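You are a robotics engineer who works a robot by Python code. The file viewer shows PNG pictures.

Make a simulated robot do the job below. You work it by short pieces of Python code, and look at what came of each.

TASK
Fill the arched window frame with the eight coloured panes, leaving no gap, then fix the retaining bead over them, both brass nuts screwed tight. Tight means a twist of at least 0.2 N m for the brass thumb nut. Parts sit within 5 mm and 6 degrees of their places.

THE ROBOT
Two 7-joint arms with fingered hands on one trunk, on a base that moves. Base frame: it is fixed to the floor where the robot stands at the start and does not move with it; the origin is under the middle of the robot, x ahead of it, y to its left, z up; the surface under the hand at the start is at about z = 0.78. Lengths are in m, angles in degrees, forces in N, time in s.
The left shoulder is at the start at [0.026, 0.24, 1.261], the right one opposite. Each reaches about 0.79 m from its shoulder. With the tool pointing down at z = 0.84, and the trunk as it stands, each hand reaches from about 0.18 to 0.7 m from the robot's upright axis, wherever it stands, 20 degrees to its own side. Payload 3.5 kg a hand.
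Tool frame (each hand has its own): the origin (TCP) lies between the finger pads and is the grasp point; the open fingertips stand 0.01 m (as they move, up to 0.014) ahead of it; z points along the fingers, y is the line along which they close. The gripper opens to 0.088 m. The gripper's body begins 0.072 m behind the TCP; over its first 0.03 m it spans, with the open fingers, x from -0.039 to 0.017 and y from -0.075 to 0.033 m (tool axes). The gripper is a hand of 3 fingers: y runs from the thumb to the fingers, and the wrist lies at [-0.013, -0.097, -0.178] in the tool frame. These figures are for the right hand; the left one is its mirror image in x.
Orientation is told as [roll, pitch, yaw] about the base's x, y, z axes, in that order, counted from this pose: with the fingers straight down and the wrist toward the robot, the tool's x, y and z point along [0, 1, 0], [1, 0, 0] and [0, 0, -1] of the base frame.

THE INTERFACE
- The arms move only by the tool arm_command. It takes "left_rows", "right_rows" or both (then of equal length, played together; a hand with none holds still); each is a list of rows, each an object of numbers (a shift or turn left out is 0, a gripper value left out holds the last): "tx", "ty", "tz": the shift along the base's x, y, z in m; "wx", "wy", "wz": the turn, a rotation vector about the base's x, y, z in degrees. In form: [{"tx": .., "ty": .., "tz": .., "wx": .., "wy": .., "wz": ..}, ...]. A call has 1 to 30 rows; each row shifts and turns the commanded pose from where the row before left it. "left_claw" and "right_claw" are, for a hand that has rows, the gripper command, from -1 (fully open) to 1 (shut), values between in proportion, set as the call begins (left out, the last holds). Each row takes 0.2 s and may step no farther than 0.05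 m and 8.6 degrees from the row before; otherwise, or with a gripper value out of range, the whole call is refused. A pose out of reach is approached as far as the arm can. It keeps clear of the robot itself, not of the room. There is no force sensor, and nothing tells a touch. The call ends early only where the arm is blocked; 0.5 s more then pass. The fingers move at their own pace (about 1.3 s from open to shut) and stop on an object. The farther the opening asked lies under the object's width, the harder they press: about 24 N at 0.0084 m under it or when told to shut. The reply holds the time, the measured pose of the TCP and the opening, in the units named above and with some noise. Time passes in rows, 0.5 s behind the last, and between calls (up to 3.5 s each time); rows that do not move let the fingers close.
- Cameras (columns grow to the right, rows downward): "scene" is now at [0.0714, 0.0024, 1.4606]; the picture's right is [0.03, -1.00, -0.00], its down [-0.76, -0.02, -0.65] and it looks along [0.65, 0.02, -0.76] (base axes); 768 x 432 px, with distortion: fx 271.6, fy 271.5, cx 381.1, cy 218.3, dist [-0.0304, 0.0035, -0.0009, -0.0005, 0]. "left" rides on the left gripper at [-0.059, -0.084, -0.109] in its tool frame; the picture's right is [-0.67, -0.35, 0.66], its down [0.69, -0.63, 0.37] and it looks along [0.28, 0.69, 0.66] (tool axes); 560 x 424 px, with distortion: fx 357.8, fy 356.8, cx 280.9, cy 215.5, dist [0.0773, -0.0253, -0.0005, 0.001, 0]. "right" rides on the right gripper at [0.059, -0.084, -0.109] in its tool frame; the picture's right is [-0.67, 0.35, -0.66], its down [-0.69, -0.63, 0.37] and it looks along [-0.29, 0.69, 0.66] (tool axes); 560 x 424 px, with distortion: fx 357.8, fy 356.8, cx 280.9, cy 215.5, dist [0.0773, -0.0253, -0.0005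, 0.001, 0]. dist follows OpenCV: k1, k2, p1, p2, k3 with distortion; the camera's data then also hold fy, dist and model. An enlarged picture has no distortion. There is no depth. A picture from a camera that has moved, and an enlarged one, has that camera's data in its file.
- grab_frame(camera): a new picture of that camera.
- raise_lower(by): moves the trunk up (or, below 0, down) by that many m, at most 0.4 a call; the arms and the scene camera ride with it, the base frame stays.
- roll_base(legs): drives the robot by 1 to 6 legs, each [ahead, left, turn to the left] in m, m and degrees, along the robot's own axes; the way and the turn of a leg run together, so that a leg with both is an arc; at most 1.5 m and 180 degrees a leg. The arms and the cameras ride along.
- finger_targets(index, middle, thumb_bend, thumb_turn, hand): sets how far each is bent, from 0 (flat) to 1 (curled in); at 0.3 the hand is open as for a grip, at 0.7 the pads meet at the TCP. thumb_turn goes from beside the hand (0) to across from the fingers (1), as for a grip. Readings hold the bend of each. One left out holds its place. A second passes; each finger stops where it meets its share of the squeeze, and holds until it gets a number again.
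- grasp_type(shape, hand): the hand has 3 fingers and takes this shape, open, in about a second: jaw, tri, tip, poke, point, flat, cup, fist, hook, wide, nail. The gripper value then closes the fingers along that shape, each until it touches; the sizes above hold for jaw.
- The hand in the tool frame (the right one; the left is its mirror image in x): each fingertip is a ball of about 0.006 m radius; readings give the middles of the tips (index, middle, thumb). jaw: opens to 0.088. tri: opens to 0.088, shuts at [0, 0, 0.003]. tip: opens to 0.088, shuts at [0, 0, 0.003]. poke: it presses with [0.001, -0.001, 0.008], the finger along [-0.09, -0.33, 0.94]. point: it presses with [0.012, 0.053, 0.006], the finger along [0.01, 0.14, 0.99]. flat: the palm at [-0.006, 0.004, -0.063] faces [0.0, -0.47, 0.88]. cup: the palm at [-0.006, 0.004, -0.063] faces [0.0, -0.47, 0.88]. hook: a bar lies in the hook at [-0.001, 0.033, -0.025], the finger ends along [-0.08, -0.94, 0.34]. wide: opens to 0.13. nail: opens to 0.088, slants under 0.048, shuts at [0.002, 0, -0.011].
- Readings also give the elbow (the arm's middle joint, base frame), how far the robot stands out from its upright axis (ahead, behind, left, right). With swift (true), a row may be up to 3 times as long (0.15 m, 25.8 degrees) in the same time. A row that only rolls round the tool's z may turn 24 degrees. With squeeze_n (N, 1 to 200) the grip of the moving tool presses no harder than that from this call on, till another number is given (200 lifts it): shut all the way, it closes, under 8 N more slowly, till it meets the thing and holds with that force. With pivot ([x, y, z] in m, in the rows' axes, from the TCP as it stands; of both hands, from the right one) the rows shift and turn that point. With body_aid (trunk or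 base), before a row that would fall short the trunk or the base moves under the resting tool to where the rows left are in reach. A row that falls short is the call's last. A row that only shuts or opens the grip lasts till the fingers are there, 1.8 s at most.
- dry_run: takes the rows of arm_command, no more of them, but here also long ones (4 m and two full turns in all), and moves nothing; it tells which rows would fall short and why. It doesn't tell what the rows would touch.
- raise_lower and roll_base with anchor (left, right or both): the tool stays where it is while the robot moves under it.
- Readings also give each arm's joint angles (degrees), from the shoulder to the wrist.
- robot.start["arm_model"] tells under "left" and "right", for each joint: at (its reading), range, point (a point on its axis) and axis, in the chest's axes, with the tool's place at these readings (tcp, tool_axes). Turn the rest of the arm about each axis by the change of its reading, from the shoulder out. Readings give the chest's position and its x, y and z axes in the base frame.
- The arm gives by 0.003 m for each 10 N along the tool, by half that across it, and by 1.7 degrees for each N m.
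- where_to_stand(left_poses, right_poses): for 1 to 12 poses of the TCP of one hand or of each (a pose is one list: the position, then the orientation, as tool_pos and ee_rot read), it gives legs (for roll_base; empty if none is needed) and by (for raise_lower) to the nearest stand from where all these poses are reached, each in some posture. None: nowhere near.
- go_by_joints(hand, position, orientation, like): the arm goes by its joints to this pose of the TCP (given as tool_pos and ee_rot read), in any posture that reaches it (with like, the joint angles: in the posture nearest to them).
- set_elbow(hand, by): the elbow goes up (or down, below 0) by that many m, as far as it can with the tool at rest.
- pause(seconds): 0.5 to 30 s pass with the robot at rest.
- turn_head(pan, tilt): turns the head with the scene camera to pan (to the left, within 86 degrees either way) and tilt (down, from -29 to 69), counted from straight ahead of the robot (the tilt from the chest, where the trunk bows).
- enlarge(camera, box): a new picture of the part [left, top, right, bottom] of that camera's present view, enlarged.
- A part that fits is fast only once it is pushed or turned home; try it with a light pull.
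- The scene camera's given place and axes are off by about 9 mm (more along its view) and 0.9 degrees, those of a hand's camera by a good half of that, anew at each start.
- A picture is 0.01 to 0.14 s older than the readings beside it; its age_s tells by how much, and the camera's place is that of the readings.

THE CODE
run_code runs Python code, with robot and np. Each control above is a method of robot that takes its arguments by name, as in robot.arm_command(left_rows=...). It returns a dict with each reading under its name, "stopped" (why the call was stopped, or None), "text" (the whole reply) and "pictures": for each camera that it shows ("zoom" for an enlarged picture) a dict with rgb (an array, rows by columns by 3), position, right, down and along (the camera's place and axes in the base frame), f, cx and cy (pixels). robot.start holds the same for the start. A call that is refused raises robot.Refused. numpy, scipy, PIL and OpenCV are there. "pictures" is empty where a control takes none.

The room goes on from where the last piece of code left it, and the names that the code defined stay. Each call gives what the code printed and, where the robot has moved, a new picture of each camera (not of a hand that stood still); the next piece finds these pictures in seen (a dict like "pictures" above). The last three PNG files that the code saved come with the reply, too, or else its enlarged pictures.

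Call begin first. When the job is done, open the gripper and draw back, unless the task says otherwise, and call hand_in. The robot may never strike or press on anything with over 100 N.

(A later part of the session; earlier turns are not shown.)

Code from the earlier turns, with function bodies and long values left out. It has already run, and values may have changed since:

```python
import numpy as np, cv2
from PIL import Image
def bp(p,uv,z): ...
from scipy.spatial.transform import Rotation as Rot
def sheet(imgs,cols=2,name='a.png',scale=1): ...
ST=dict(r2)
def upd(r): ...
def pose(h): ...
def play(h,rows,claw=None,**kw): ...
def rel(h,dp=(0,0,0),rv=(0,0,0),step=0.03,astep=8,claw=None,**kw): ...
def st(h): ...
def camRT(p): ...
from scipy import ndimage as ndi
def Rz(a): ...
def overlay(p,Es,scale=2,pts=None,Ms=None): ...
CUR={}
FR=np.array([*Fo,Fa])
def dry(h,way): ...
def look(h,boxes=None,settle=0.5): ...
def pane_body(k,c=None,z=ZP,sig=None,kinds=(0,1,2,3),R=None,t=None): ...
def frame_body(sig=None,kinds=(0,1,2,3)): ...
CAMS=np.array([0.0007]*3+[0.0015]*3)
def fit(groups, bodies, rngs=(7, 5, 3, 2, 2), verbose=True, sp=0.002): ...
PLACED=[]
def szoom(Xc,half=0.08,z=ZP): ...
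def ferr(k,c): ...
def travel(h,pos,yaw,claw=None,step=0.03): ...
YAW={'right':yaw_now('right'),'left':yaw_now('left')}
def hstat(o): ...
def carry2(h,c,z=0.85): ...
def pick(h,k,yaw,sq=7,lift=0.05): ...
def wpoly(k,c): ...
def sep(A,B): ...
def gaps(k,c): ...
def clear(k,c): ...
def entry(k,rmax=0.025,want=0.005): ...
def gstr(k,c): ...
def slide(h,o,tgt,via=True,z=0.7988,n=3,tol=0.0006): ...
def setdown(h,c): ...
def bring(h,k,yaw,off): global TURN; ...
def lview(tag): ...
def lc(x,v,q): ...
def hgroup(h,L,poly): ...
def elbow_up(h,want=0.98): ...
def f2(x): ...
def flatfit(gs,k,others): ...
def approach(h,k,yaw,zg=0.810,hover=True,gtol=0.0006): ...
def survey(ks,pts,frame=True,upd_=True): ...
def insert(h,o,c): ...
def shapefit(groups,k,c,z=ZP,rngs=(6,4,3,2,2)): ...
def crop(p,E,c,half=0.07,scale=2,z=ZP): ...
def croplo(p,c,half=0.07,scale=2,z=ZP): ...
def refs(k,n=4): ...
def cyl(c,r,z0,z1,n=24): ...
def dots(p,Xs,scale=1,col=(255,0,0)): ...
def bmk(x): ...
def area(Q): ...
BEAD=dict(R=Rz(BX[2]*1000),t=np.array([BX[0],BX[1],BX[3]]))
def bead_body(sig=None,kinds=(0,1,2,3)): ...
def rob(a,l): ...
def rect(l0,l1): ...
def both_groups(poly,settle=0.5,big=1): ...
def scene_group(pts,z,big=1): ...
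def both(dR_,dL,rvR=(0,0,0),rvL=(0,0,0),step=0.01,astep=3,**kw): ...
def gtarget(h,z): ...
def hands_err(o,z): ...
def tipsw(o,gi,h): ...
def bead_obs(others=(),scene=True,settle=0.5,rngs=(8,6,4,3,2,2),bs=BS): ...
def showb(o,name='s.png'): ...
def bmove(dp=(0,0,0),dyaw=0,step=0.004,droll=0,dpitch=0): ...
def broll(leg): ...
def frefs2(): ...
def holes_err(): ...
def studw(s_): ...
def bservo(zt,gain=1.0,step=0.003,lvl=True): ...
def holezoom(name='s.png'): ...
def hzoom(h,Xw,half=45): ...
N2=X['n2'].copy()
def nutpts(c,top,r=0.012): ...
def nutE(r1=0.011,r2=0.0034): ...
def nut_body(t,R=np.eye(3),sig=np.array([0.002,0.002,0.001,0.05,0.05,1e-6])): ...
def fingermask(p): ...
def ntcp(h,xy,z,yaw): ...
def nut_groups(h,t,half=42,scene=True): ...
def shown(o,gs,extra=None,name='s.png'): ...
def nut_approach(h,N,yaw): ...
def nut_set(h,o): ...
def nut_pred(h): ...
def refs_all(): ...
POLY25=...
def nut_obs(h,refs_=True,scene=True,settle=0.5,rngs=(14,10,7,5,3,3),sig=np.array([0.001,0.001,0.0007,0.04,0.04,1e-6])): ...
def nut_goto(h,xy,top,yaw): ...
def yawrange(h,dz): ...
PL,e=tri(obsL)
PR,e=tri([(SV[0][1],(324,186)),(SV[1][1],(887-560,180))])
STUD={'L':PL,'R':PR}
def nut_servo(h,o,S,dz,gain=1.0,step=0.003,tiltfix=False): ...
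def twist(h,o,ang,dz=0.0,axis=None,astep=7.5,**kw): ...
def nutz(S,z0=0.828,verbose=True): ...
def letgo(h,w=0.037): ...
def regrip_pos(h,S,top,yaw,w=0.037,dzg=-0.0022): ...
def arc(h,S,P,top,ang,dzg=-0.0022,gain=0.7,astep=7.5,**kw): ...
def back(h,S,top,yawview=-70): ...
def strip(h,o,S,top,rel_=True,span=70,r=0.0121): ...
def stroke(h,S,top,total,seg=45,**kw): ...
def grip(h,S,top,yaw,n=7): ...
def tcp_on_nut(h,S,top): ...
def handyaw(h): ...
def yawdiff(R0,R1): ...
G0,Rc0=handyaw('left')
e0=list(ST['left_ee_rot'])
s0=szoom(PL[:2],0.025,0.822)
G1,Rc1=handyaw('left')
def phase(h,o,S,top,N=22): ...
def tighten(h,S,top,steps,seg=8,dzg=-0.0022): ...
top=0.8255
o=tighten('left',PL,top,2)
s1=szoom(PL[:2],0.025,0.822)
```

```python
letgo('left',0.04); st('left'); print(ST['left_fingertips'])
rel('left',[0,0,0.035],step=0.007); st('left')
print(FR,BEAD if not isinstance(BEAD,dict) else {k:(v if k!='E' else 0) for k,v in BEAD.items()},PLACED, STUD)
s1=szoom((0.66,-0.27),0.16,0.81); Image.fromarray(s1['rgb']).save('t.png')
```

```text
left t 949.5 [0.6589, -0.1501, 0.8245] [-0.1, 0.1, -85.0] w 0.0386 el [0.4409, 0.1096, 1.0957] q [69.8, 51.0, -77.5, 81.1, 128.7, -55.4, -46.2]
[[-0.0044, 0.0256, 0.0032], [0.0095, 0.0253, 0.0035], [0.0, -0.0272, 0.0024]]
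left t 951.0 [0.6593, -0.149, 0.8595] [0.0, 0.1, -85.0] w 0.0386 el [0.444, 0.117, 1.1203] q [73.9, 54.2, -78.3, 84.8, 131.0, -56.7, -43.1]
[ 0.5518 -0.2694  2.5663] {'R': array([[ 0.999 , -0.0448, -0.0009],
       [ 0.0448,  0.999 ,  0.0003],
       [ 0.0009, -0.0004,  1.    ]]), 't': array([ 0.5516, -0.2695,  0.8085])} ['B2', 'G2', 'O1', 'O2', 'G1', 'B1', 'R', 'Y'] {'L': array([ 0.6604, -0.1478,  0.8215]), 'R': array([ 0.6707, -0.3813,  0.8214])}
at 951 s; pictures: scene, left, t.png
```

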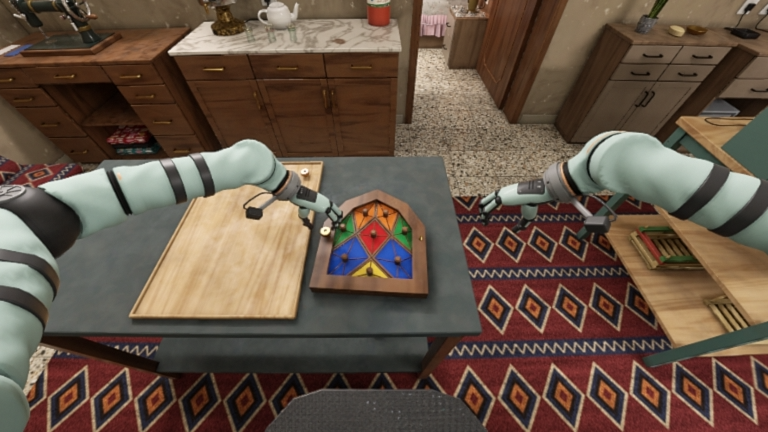

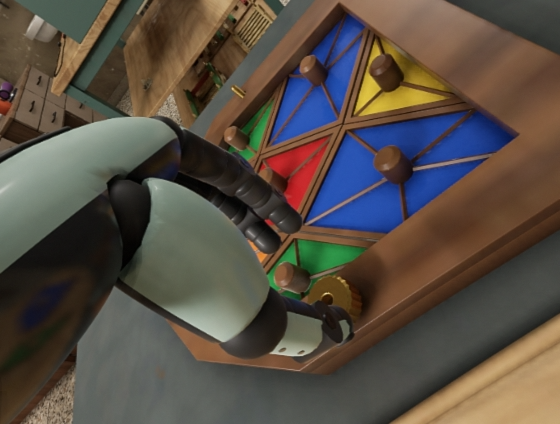

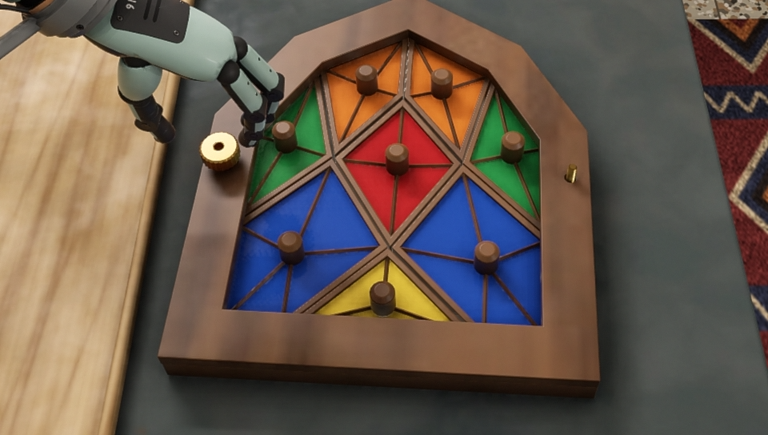

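```python
def move_assembly(dth,c,dxy):
    global FR,PL,PR
    R=Rz(dth); T=lambda X: R@(np.array([X[0],X[1],0])-[*c,0])+[*c,0]+[*dxy,0]
    FR=np.array([*T(FR)[:2],FR[2]+dth]); BEAD['t']=np.array([*T(BEAD['t'])[:2],BEAD['t'][2]]); BEAD['R']=R@BEAD['R']
    for j in PLACED: CUR[j]=np.array([*T(CUR[j])[:2],CUR[j][2]+dth])
    for k in 'LR': STUD[k]=np.array([*T(STUD[k])[:2],STUD[k][2]])
    PL=STUD['L']; PR=STUD['R']
def relocate(rngs=(5,3,2,2),verbose=True):
    c=(PL[:2]+PR[:2])/2
    g=scene_group([(c+[0.06,0],0.11),(c+[-0.06,0],0.11)],0.805); g['pivot']=np.array([*c,0.805]); g['sig']=np.array([0.02,0.02,0.0004,0.0005,0.0005,0.1])
    o=fit([g],refs_all(),verbose=False,rngs=rngs); d=o['G'][0]['d']
    dth=-np.degrees(d[5]); dxy=-(Rz(dth)@np.array([d[0],d[1],0]))[:2]
    move_assembly(dth,c,dxy)
    if verbose: print('  frame moved',(dxy*1e3).round(1),'mm %.2f deg'%dth,'inl',{k:round(v['inl'],2) for k,v in o['B'].items()})
    return o
FR0=FR.copy()
s1=szoom((0.66,-0.27),0.16,0.81)
nl=bp(s1,np.array([219,146.]),0.8255); sr=bp(s1,np.array([573,167.]),0.8214); print(nl,sr)
nl=np.ravel(nl); sr=np.ravel(sr)
dth=np.degrees(np.arctan2(*(nl-sr)[1::-1])-np.arctan2(*(PL-PR)[1::-1])); print(dth)
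move_assembly(dth,(PL[:2]+PR[:2])/2,(nl+sr-PL-PR)[:2]/2)
o=relocate((10,7,5,3,2,2)); o=relocate(); print(FR,FR-FR0,PL,PR)
a=nutz(PL,0.8255)
```

```text
(p, uv, z)
[[ 0.6714 -0.1485  0.8255]] [[ 0.6717 -0.3825  0.8214]]
-2.4480748715765777
  frame moved [0.1 0.6] mm 0.23 deg inl {'bead': np.float64(0.89), 'F': np.float64(0.7), 'B2': np.float64(0.92), 'G2': np.float64(0.62), 'O1': np.float64(0.97), 'O2': np.float64(0.93), 'G1': np.float64(0.34), 'B1': np.float64(0.77), 'R': np.float64(0.75), 'Y': np.float64(1.0)}
  frame moved [-0.  0.] mm 0.00 deg inl {'bead': np.float64(0.89), 'F': np.float64(0.7), 'B2': np.float64(0.92), 'G2': np.float64(0.61), 'O1': np.float64(0.98), 'O2': np.float64(0.92), 'G1': np.float64(0.33), 'B1': np.float64(0.77), 'R': np.float64(0.75), 'Y': np.float64(1.0)}
[ 0.5578 -0.2654  0.3464] [ 0.006  0.004 -2.22 ] [ 0.671  -0.1481  0.8215] [ 0.6723 -0.3818  0.8214]
  nutz t=951.0 top z 0.82615  lateral [ 0.19 -0.44] inl 0.79 n 80
at 951 s; pictures: 2758_zoom.png, 2760_zoom.png, 2762_zoom.png
```

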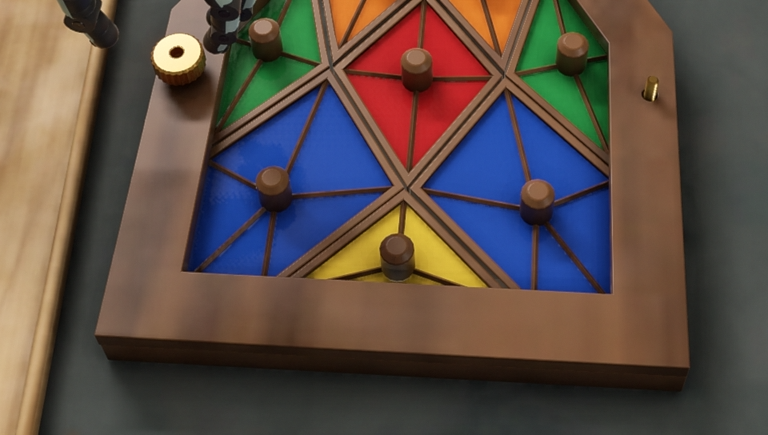

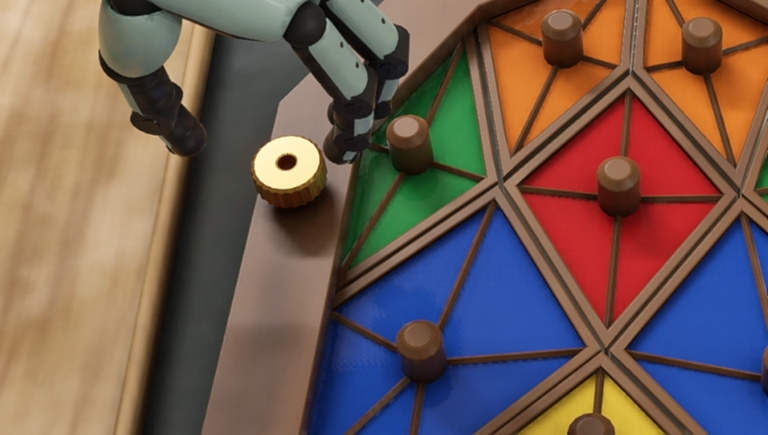

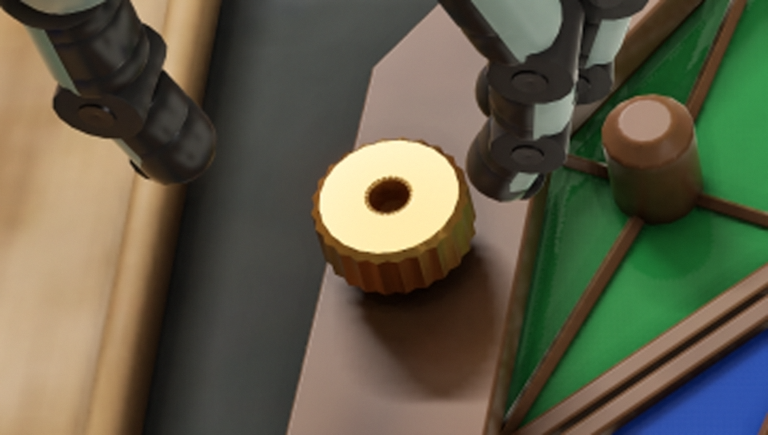

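```python
travel('left',(0.66,-0.08,0.90),-85); upd(robot.pause(seconds=0.5))
def fullsurvey():
    c=(PL[:2]+PR[:2])/2
    g=scene_group([(c+[0.06,0.05],0.08),(c+[0.06,-0.05],0.08),(c+[-0.07,0.06],0.09),(c+[-0.07,-0.06],0.09)],0.805); g['pivot']=np.array([*c,0.805]); g['sig']=np.array([0.0003,0.0003,0.0003,0.0005,0.0005,0.0005])
    sg=np.array([0.002,0.002,0.0003,0.002,0.002,0.02])
    o=fit([g],[bead_body(sig=sg,kinds=(0,1,2)),frame_body(sig=sg*[1,1,1e-3,1e-3,1e-3,1],kinds=(0,1))]+[pane_body(j,sig=sg*[1,1,1,1,1,1],kinds=(2,3)) for j in PLACED],verbose=True,rngs=(4,3,2,2))
    return o
o=fullsurvey()
a=nutz(PL,0.8255)
s=szoom(PR[:2],0.025,0.815); s2=szoom(PL[:2],0.025,0.815); sheet([s2['rgb'],s['rgb']],2,'t.png')
Image.fromarray(overlay(o['G'][0]['pics'][2],[b['E'] for b in o['B'].values()],2)).save('u.png')
```

```text
bead n=1178 inl=0.71 d mm [0.  0.1 0. ] deg [ 0.02  0.11 -0.13] z 0.8085
  F n=424 inl=0.50 d mm [0.1 0.  0. ] deg [ 0.    0.   -0.14] z 0.7985
  B2 n=263 inl=0.98 d mm [0.5 0.7 0. ] deg [-0.   -0.   -0.06] z 0.7985
  G2 n=194 inl=0.95 d mm [0.1 0.4 0. ] deg [ 0.   -0.01 -0.03] z 0.7985
  O1 n=197 inl=0.93 d mm [-0.3 -0.  -0.1] deg [0.01 0.04 0.18] z 0.7984
  O2 n=242 inl=0.90 d mm [-0.4 -0.2 -0. ] deg [-0.02  0.03 -0.24] z 0.7985
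  G1 n=128 inl=0.93 d mm [-1.6  0.5 -0. ] deg [ 0.01 -0.01  0.37] z 0.7985
  B1 n=412 inl=0.97 d mm [-0.1 -0.8  0.1] deg [ 0.03 -0.04 -0.26] z 0.7986
  R n=375 inl=0.85 d mm [-0.6  0.2  0.2] deg [-0.05 -0.09 -0.24] z 0.7987
  Y n=124 inl=1.00 d mm [-0.1 -0.3 -0. ] deg [-0.   -0.   -0.09] z 0.7985
  cam0 d mm [ 0.1 -0.  -0.2] deg [-0. -0. -0.]
  nutz t=952.5 top z 0.82613  lateral [ 0.19 -0.44] inl 0.89 n 80
at 952 s; pictures: scene, left, t.png, u.png
```

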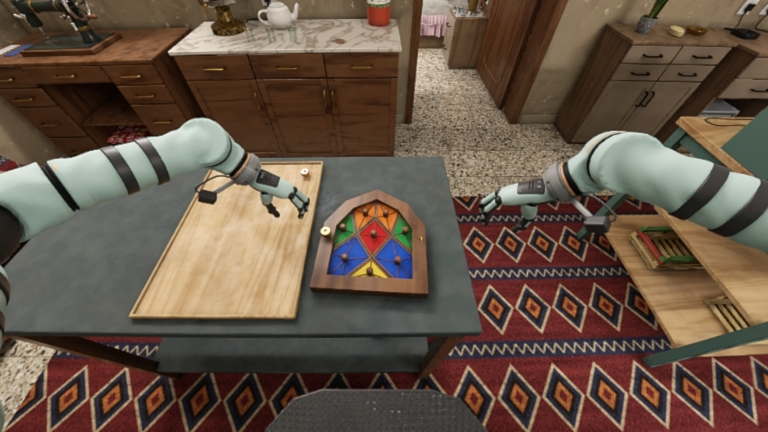

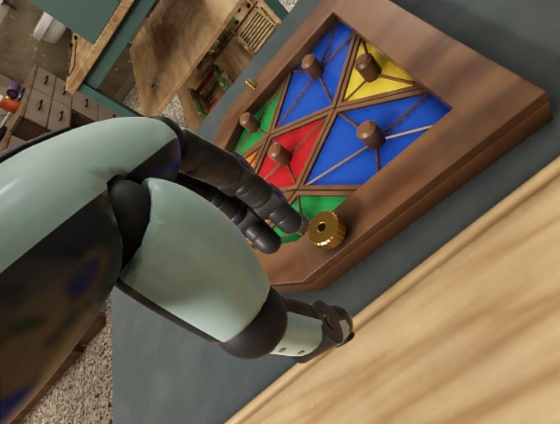

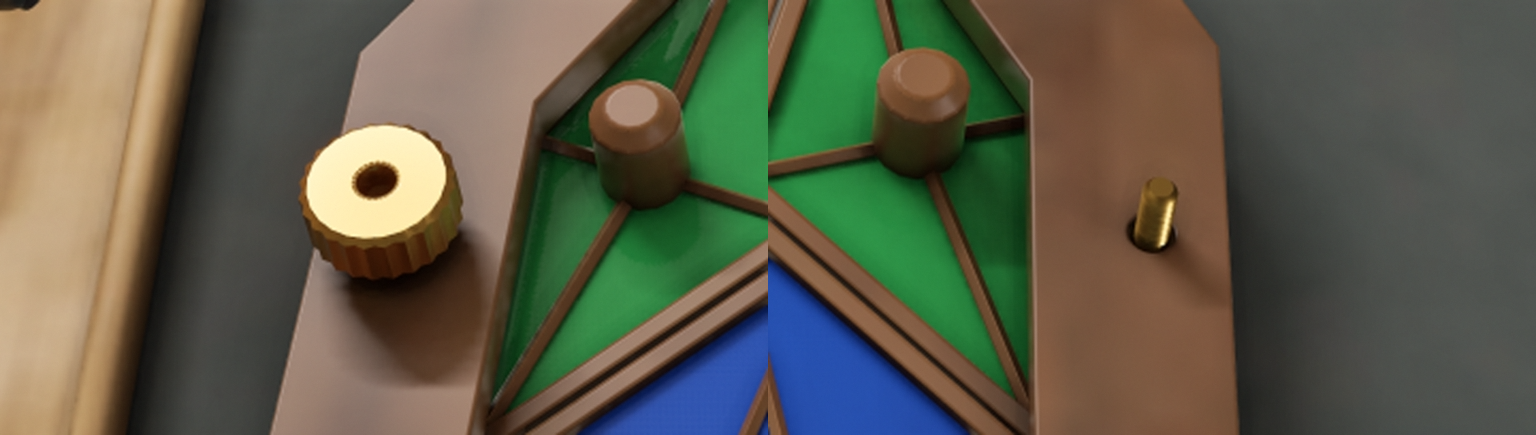

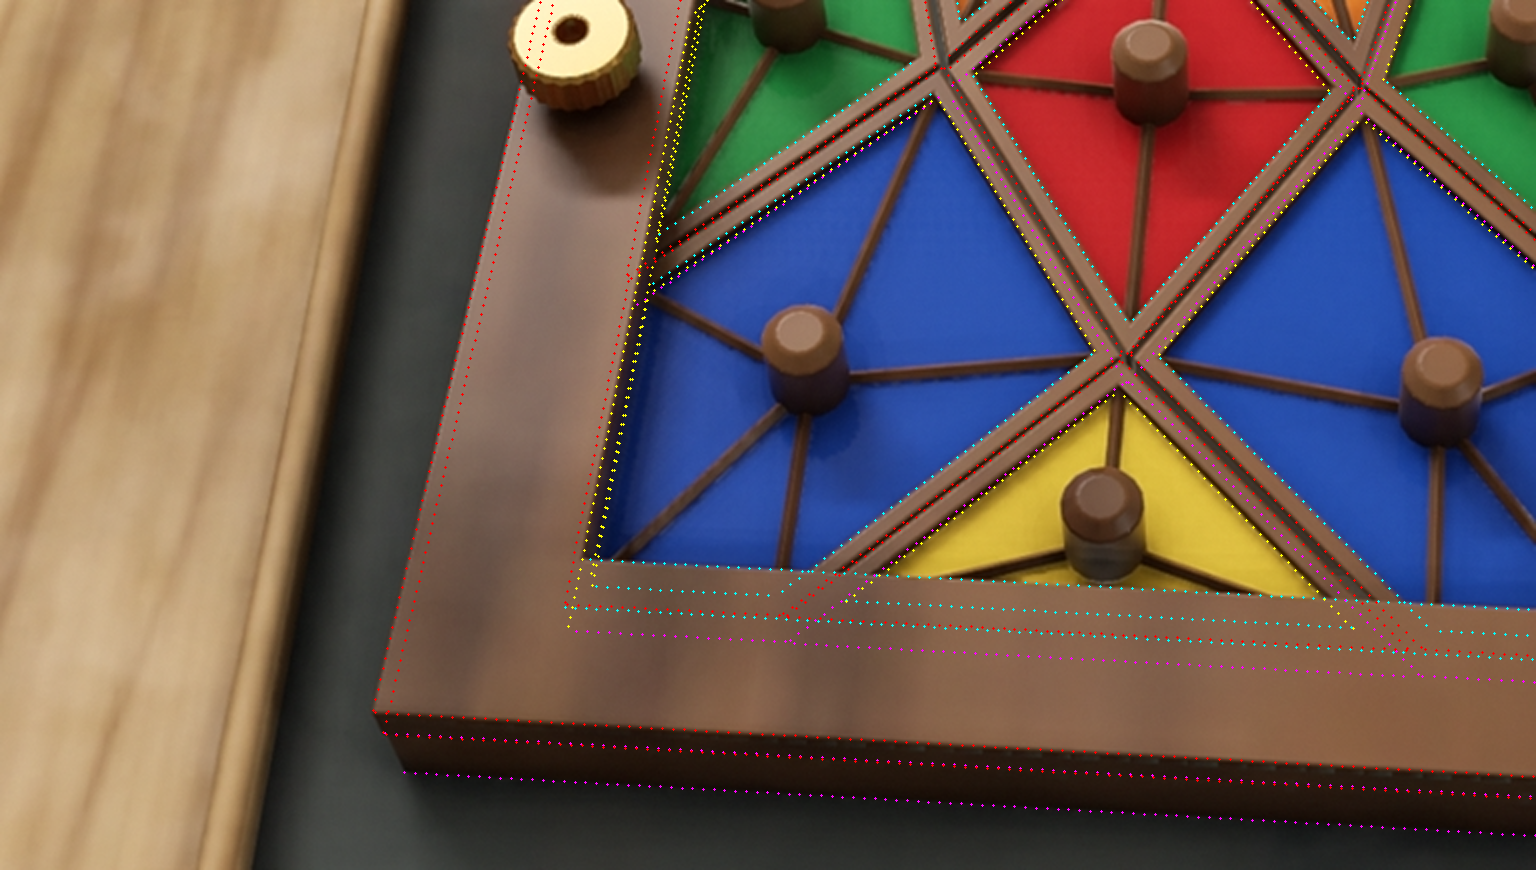

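```python
def adopt(o):
    global FR,PL,PR
    b=o['B']['F']; old=FR.copy(); FR=b['c'].copy()
    for k in 'LR':
        loc=Rz(-old[2])@(STUD[k]-[old[0],old[1],0]); STUD[k]=Rz(FR[2])@loc+[FR[0],FR[1],0]
    PL=STUD['L']; PR=STUD['R']
    bb=o['B']['bead']; BEAD['R']=Rz(bb['c'][2]); BEAD['t']=np.array([*bb['t'][:2],0.8085])
    for j in PLACED: CUR[j]=o['B'][j]['c']; print(j,ferr(j,CUR[j]).round(1),end='; ')
    print('\nFR',FR,'PL',PL,'PR',PR)
adopt(o)
a=nutz(PL,0.8255)
print(N2)
travel('left',(0.70,-0.03,0.93),-40)
for y in (-60,-40,-20,0,20):
    print(y,dry('left',[((N2[0],N2[1],0.88),y),((N2[0],N2[1],0.80),y)])[:200])
print(robot.where_to_stand(left_poses=[[float(N2[0]),float(N2[1]),0.802,0,0,-20],[float(N2[0]),float(N2[1]),0.87,0,0,-20]])['text'])
```

```text
B2 [ 0.2  0.  -0. ]; G2 [ 0.2  0.4 -0. ]; O1 [-0.  -0.   0.4]; O2 [ 0.3 -0.4 -0.2]; G1 [-1.1  0.8  0.5]; B1 [ 0.  -0.4  0.2]; R [-1.5 -0.2 -0.1]; Y [-0.2  0.7  0. ]; 
FR [ 0.5579 -0.2654  0.2051] PL [ 0.6715 -0.1484  0.8215] PR [ 0.6721 -0.3821  0.8214]
  nutz t=952.5 top z 0.82499  lateral [-0.04  0.08] inl 0.90 n 80
[ 0.9011 -0.0356  0.805 ]
-60 left hand would fall short: row 1, 2 (row 1: the arm is stretched; short by 0.077 m and 7.0 degrees; the last pose is in reach with the trunk moved by -0.2 m; with body_aid the robot looks for a place
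-40 left hand would fall short: row 1, 2 (row 1: the arm is stretched; short by 0.056 m and 0.0 degrees; the last pose is in reach with the trunk moved by -0.2 m; with body_aid the robot looks for a place
-20 left hand would fall short: row 1, 2 (row 1: the arm is stretched; short by 0.035 m and 3.0 degrees; the last pose is in reach with the trunk moved by -0.15 m; with body_aid the robot looks for a plac
0 left hand would fall short: row 1, 2 (row 1: the arm is stretched; short by 0.02 m and 4.0 degrees; the last pose is in reach with the trunk moved by -0.15 m; with body_aid the robot looks for a place
20 left hand would fall short: row 2, 3 (row 2: the arm is stretched; short by 0.017 m and 5.0 degrees; the last pose is in reach with the trunk moved by -0.15 m; with body_aid the robot looks for a plac
legs: [[0.0, 0.0, -15.0]]
by: -0.2
at 954 s; pictures: scene, left, 2784_zoom.png, 2786_zoom.png
```

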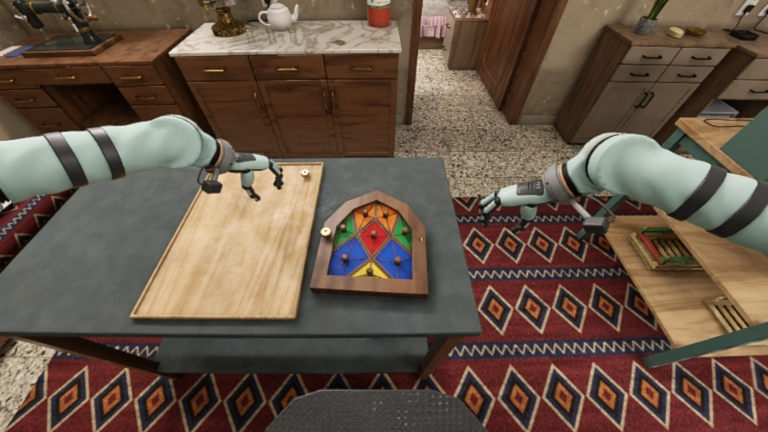

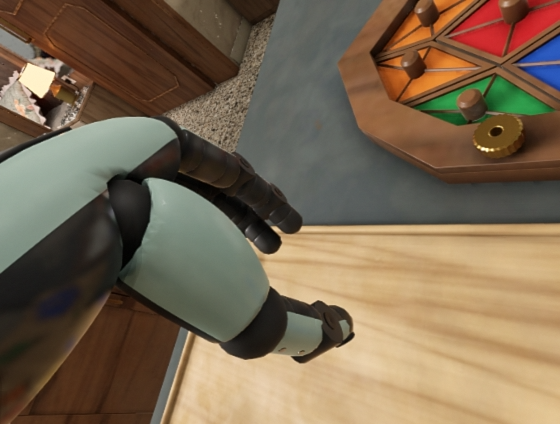

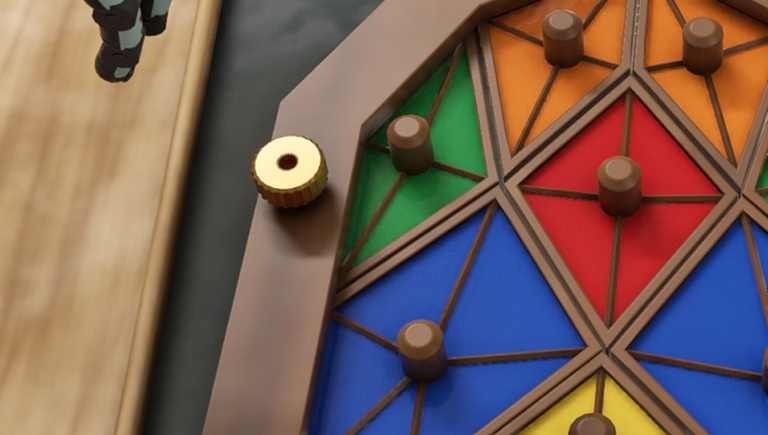

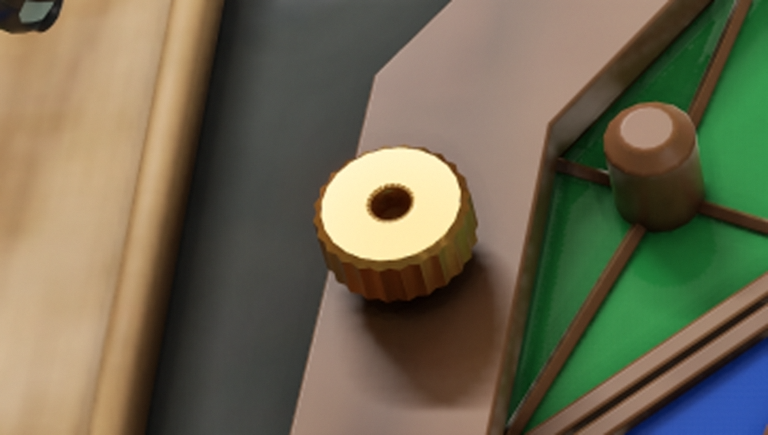

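```python
print({k:v for k,v in ST.items() if 'left' not in k and 'right' not in k or 'stands' in k})
travel('left',(0.72,-0.03,0.93),0)
r=upd(robot.raise_lower(by=-0.1,anchor='both')); print(r['text'][:1800])
for y in (-20,0,20,40,60):
    print(y,dry('left',[((N2[0],N2[1],0.875),y),((N2[0],N2[1],0.80),y)])[:200])
```

```text
{'stopped': None, 'text': 'time: 16.5\nleft_tool_pos: [0.2462, 0.5412, 1.0024]\nleft_ee_rot: [0.0, -0.2, 4.0]\nleft_gripper_width: 0.0877\nleft_shape: jaw\nleft_bend: [0.3, 0.3, 0.3, 0.97]\nleft_fingertips: [[-0.0047, 0.0488, 0.0013], [0.0084, 0.0497, 0.003], [0.0, -0.0501, 0.0009]]\nleft_joint angles: [-62.4, 41.9, 74.1, 128.5, 122.9, -79.8, 1.2]\nleft_elbow: [-0.0956, 0.4037, 1.1151]\nright_tool_pos: [0.3156, -0.5189, 1.0028]\nright_ee_rot: [0.0, -0.2, 3.4]\nright_gripper_width: 0.0879\nright_shape: jaw\nright_bend: [0.3, 0.3, 0.3, 0.97]\nright_fingertips: [[0.0048, 0.049, 0.0021], [-0.0094, 0.05, 0.0029], [0.0, -0.0501, 0.0009]]\nright_joint angles: [-64.6, 42.2, 74.1, 129.0, 122.9, -77.2, 0.5]\nright_elbow: [-0.0409, -0.4324, 1.1277]\ntrunk travel left (down, up): [-0.231, 0.224]\nrobot x, y, heading: [0.1368, -0.0001, 3.6]\nstands out: [0.248, 0.275, 0.597, 0.595]\nchest position: [0.1447, 0.0024, 1.1591]\nchest axes: [[0.9891, 0.065, -0.1322], [-0.0656, 0.9978, 0.0], [0.1319, 0.0087, 0.9912]]\nhead pan, tilt: [-5.0, 42.0]', 'time': 954.0, 'robot x, y, heading': [0.1546, -0.3077, 3.3], 'stands out': [0.613, 0.257, 0.539, 0.575], 'chest position': [0.165, -0.3099, 1.1676], 'chest axes': [[0.9902, 0.0592, -0.1267], [-0.0596, 0.9982, 0.0005], [0.1265, 0.0071, 0.9919]], 'head pan, tilt': [0.1, 44.9], 'pictures': {}}
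time: 957.8
left_tool_pos: [0.7216, -0.0303, 0.9317]
left_ee_rot: [0.2, 0.1, 0.3]
left_gripper_width: 0.0386
left_shape: jaw
left_bend: [0.52, 0.52, 0.53, 1.0]
left_fingertips: [[-0.0054, 0.0249, 0.0027], [0.0095, 0.0253, 0.0035], [0.0, -0.0272, 0.0024]]
left_joint angles: [111.1, 82.0, -92.5, 112.4, 90.3, -67.0, 79.0]
left_elbow: [0.4078, 0.1704, 1.1525]
right_tool_pos: [0.6176, -0.5201, 0.9519]
right_ee_rot: [0.1, 0.2, 70.1]
right_gripper_width: 0.0421
right_shape: jaw
right_bend: [0.5, 0.51, 0.51, 1.0]
right_fingertips: [[0.0054, 0.0271, 0.0046], [-0.0092, 0.0271, 0.0033], [0.0006, -0.0274, 0.0029]]
right_joint angles: [67.1, 95.7, -40.0, 122.0, 135.6, -68.7, -4.5]
right_elbow: [0.39, -0.8165, 1.1051]
trunk travel left (down, up): [-0.138, 0.317]
robot x, y, heading: [0.1546, -0.3077, 3.3]
stands out: [0.637, 0.257, 0.539, 0.589]
chest position: [0.2059, -0.3087, 1.0599]
chest axes: [[0.9634, 0.0577, -0.2618], [-0.0596, 0.9982, 0.0006], [0.2614, 0.0151, 0.9651]]
head pan, tilt: [0.1, 44.9]
-20 every row is in reach
0 every row is in reach
20 every row is in reach
40 every row is in reach
60 left hand would fall short: row 2 (row 2: the arm is stretched; short by 0.038 m and 0.0 degrees; the last pose is in reach with the trunk moved by -0.1 m; with body_aid the robot looks for a place fr
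at 958 s; pictures: scene, left
```

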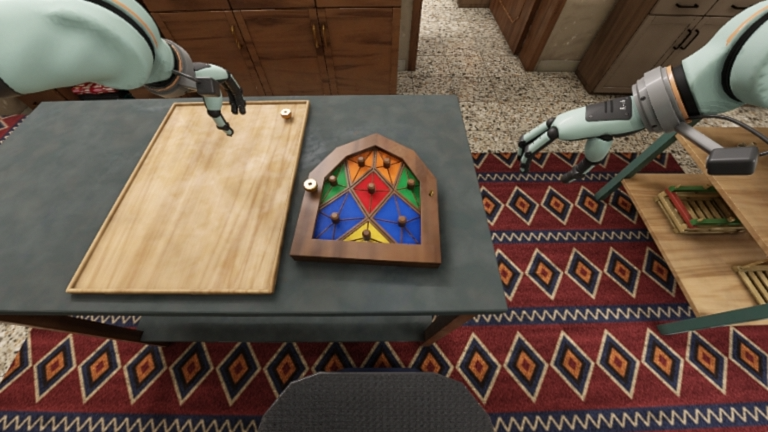

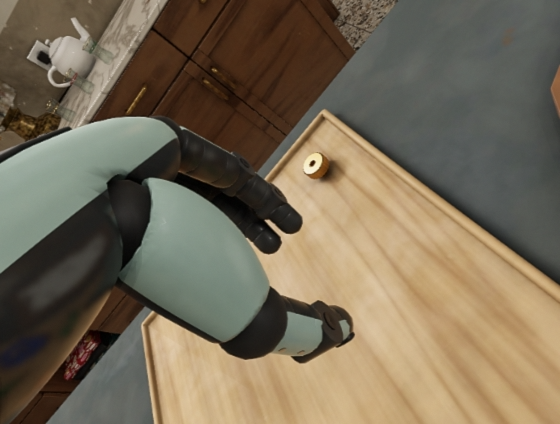

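```python
s=szoom(N2[:2],0.06,0.80); q=hzoom('left',np.array([N2[0],N2[1],0.804]),40)
gs=[dict(pics=[s],masks=None,pivot=N2,sig=np.array([0.0004]*3+[0.0005]*3)),dict(pics=[q],masks=None,pivot=pose('left')[0],sig=CAMS)]
o=fit(gs,[nut_body([N2[0],N2[1],0.804],sig=np.array([0.004,0.004,0.0003,1e-6,1e-6,1e-6]))],rngs=(20,14,10,7,5,3,3))
print(o['B']['nut']['t'])
N2=o['B']['nut']['t'].copy()
ring=np.array([[N2[0]+r*np.cos(t),N2[1]+r*np.sin(t),0.795] for r in (0.03,0.04) for t in np.linspace(0,6.28,40)])
shown(o,gs,ring)
```

```text
nut n=184 inl=0.80 d mm [ 1.8 -0.1  0. ] deg [0. 0. 0.] z 0.8040
  cam0 d mm [-0.   0.1 -0. ] deg [-0.  0.  0.]
  cam1 d mm [ 0.1 -0.4 -0.1] deg [-0.01  0.   -0.02]
[ 0.9029 -0.0357  0.804 ]
at 958 s; pictures: s.png
```

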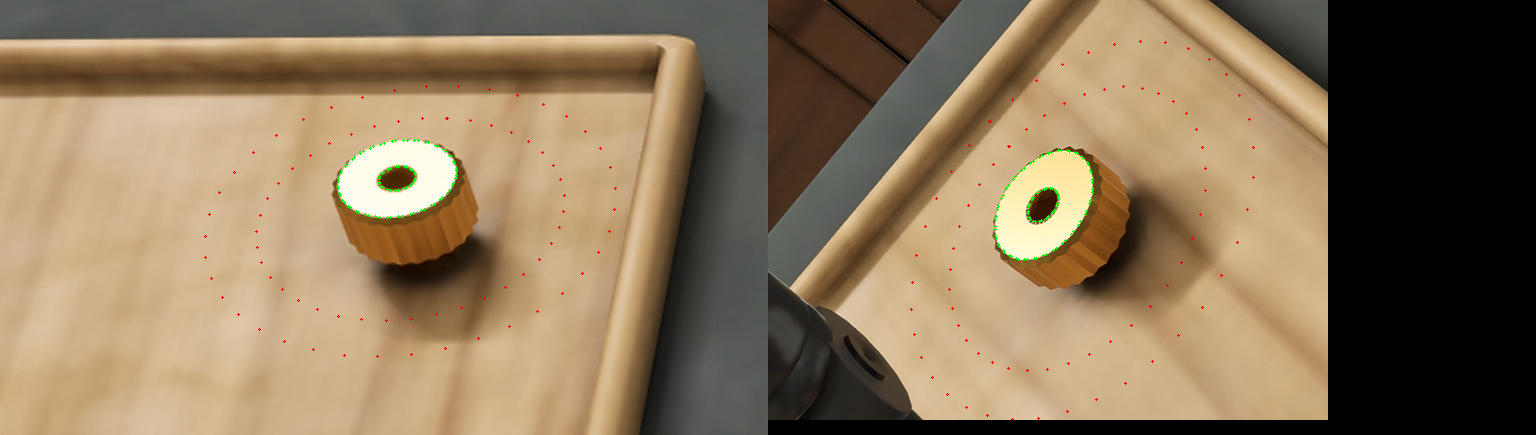

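```python
o,gs=nut_approach('left',N2,0); st('left')
shown(o,gs)
```

```text
0 inl 0.59 [  0.2  -2.8 -24.5] [-0.2  0.4 -0. ]
   1 inl 0.64 [-0.8  0.3 -9.2] [-0.   0.5  0.6]
   2 inl 0.67 [ 1.  -0.1 -0.2] [-0.4  0.4 -0.6]
   3 inl 0.61 [-0.7  0.3 -0. ] [-0.3  0.5  0.7]
left t 966.7 [0.9044, -0.0385, 0.8012] [0.0, 0.0, -0.2] w 0.0437 el [0.5307, 0.0427, 1.0439] q [95.4, 43.9, -88.3, 48.3, 95.6, -48.5, 42.2]
at 967 s; pictures: scene, left, s.png
```

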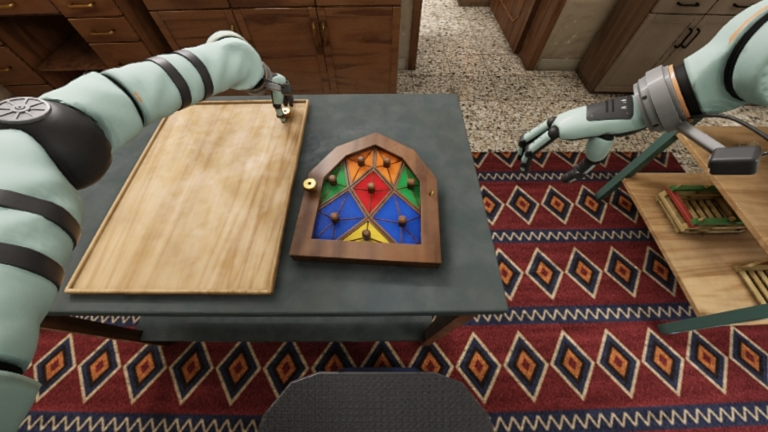

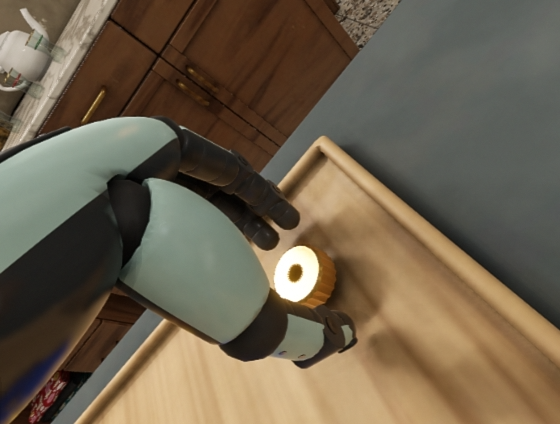

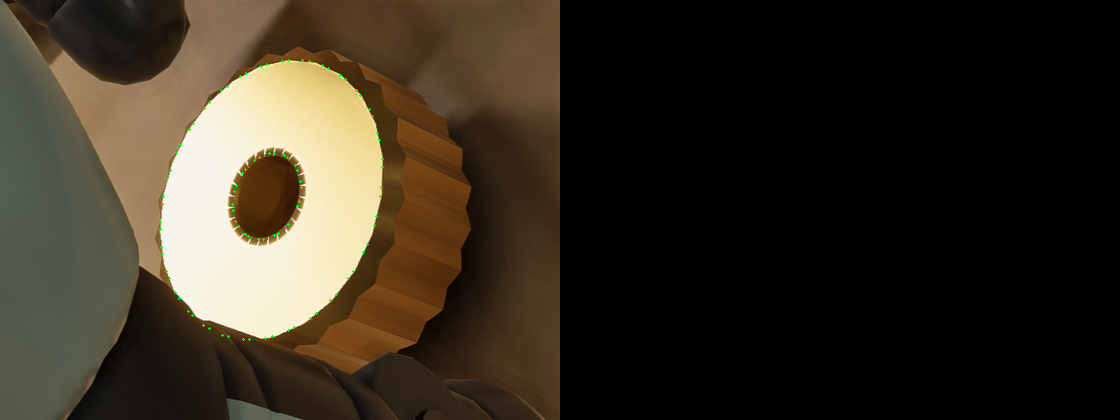

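```python
nut_set('left',o)
play('left',[{'tz':0.0}]*5,claw=1,squeeze_n=7); play('left',[{'tz':0.0}]*3); st('left')
o=nut_obs('left',refs_=False)
rel('left',[0,0,0.025],step=0.005); st('left')
o=nut_obs('left',refs_=False); shown(o,o['gs']); print(ST['left_fingertips'])
```

```text
left t 969.8 [0.9044, -0.0384, 0.8011] [0.0, 0.0, -0.2] w 0.0177 el [0.5307, 0.0427, 1.0439] q [95.4, 43.8, -88.3, 48.3, 95.6, -48.5, 42.2]
t 970.3 nut top [ 0.9037 -0.0356  0.8039] axis [-0.1  0.4] inl 0.50 n 142 inhand [ 2.6 -0.8 -2.8] cam [0. 0. 0.] w 0.0177
left t 971.6 [0.904, -0.0389, 0.8268] [0.0, 0.0, -0.2] w 0.0185 el [0.5307, 0.0483, 1.0556] q [97.4, 45.3, -87.3, 50.0, 96.7, -51.6, 43.0]
t 972.1 nut top [ 0.9032 -0.0371  0.8295] axis [-0.1  1.9] inl 0.50 n 123 inhand [ 1.7 -1.1 -3.3] cam [0. 0. 0.] w 0.0186
[[-0.0046, 0.0147, 0.0028], [0.0093, 0.0153, 0.0026], [-0.002, -0.0169, 0.0027]]
at 972 s; pictures: scene, left, s.png
```

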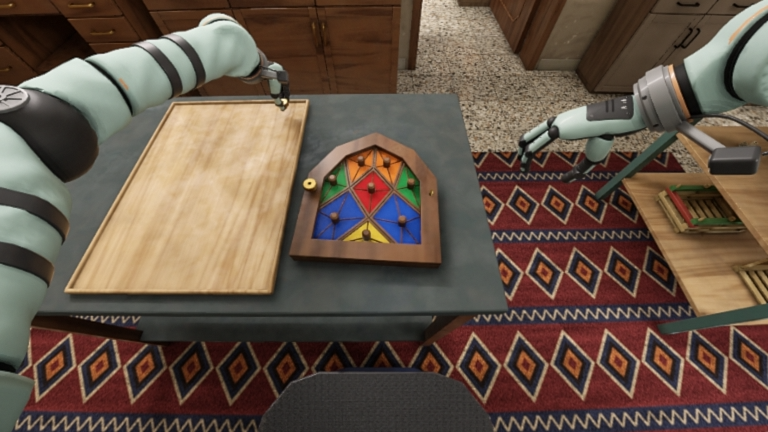

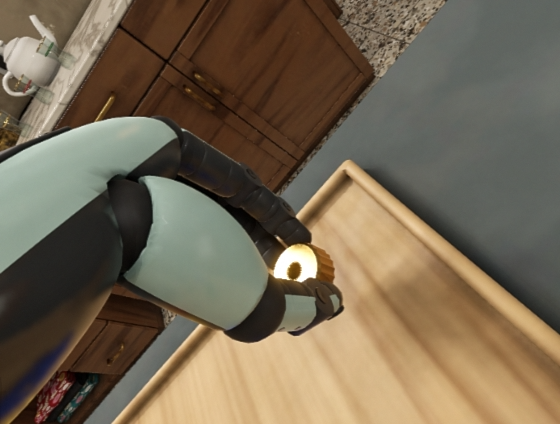

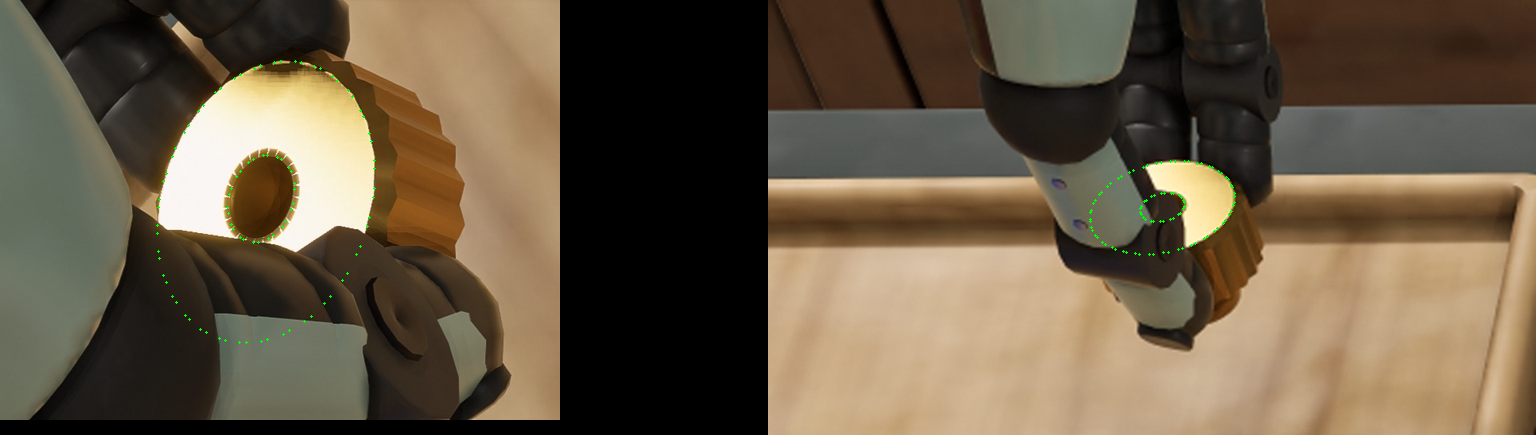

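```python
rel('left',[0,0,0.05],step=0.012)
travel('left',(0.74,-0.05,0.89),0,step=0.02)
r=upd(robot.raise_lower(by=0.1,anchor='both')); print(r['stopped']); st('left'); st('right')
travel('right',(0.56,-0.62,0.95),70)
for y in (60,30,0,-60,-90,-120,-150,-180):
    print(y,dry('left',[((PR[0],PR[1],0.88),0),((PR[0],PR[1],0.83),0),((PR[0],PR[1],0.83),y)])[:160])
o=nut_obs('left',refs_=False); shown(o,o['gs'])
```

```text
None
left t 978.1 [0.7413, -0.0507, 0.8886] [0.1, 0.2, 0.3] w 0.0177 el [0.4397, 0.1247, 1.1879] q [88.1, 60.6, -97.3, 92.7, 68.4, -50.3, 83.0]
right t 978.1 [0.6193, -0.5196, 0.9497] [0.2, 0.3, 70.1] w 0.0421 el [0.3825, -0.8084, 1.146] q [53.1, 80.4, -49.0, 113.1, 118.8, -60.8, -12.1]
60 every row is in reach
30 every row is in reach
0 every row is in reach
-60 every row is in reach
-90 every row is in reach
-120 every row is in reach
-150 left hand would fall short: row 5 (row 5: the arm is stretched; short by 0.001 m and 32.0 degrees; the last pose is in reach with the trunk moved by -0.2 m; wit
-180 left hand would fall short: row 5 (row 5: the arm is stretched; short by 0.002 m and 61.0 degrees; the last pose is in reach with the trunk moved by -0.2 m; wit
t 979.9 nut top [ 0.739  -0.049   0.8926] axis [1.7 0.3] inl 0.48 n 142 inhand [ 1.6 -2.  -3.3] cam [0. 0. 0.] w 0.0181
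at 980 s; pictures: scene, right, left, s.png
```

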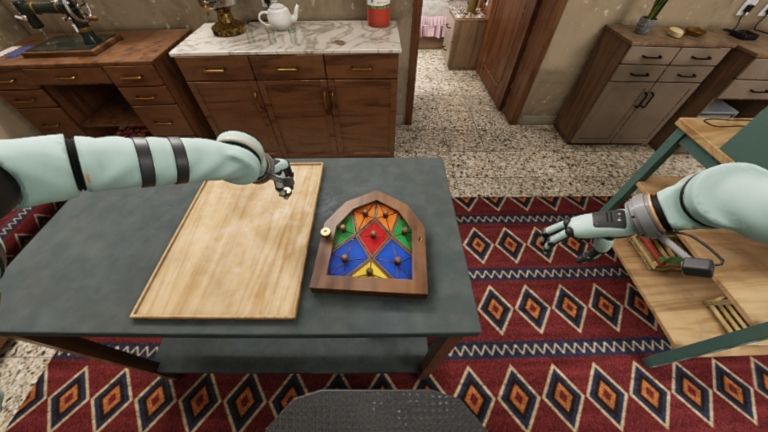

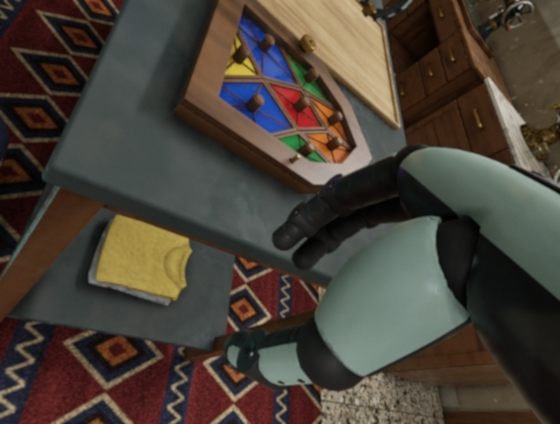

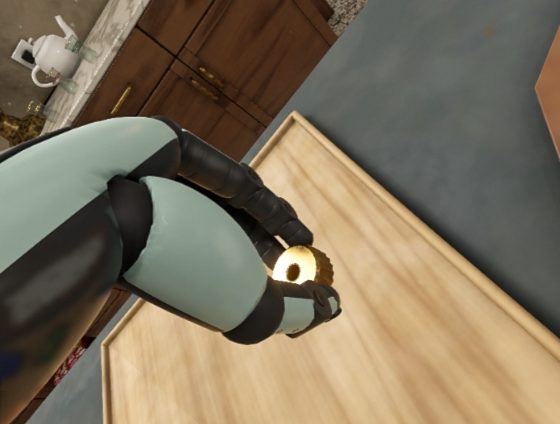

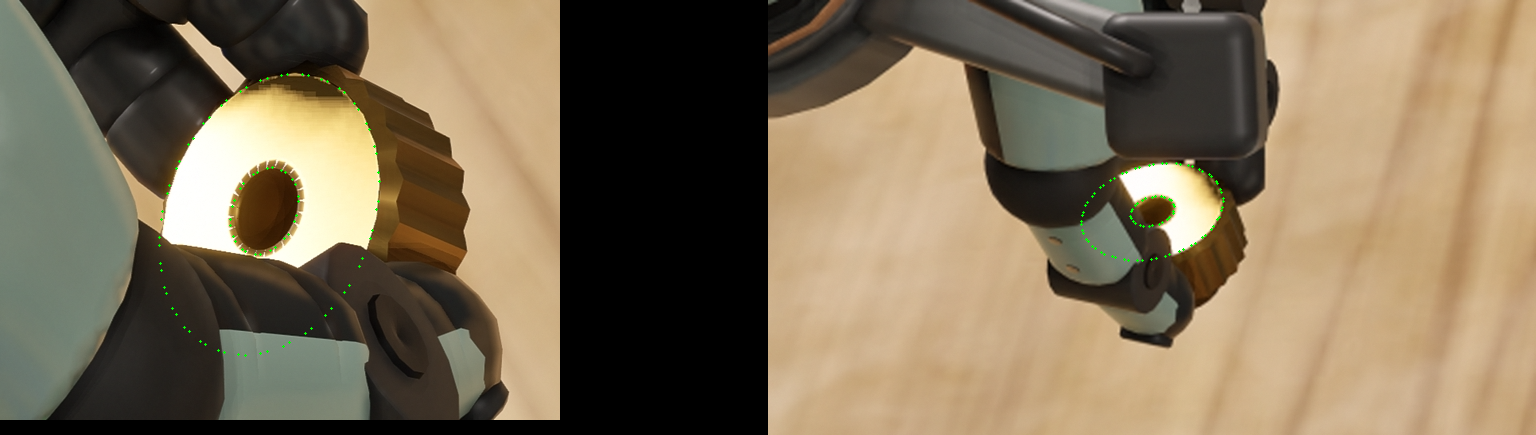

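```python
nut_goto('left',PR[:2],0.885,-70)
nut_goto('left',PR[:2],PR[2]+0.017+0.010,-70); st('left')
o=nut_obs('left'); print('bottom-stud',((o['bottom']-PR)*1e3).round(1))
shown(o,o['gs'],np.array([PR+[0.003*np.cos(t),0.003*np.sin(t),dz] for t in np.linspace(0,6.28,14) for dz in (0,-0.013)]))
```

```text
left t 985.1 [0.6714, -0.3849, 0.8454] [0.0, -0.4, -70.2] w 0.0177 el [0.5073, -0.0584, 1.1212] q [87.9, 21.3, -91.6, 71.2, 103.7, -37.0, 0.3]
t 985.6 nut top [ 0.6732 -0.3819  0.8474] axis [ 1.6 -0.1] inl 0.63 n 135 inhand [ 2.7 -0.6 -2.2] cam [-0.4  1.5 -0.3] w 0.0177
bottom-stud [0.6 0.2 9.1]
at 986 s; pictures: scene, left, s.png
```

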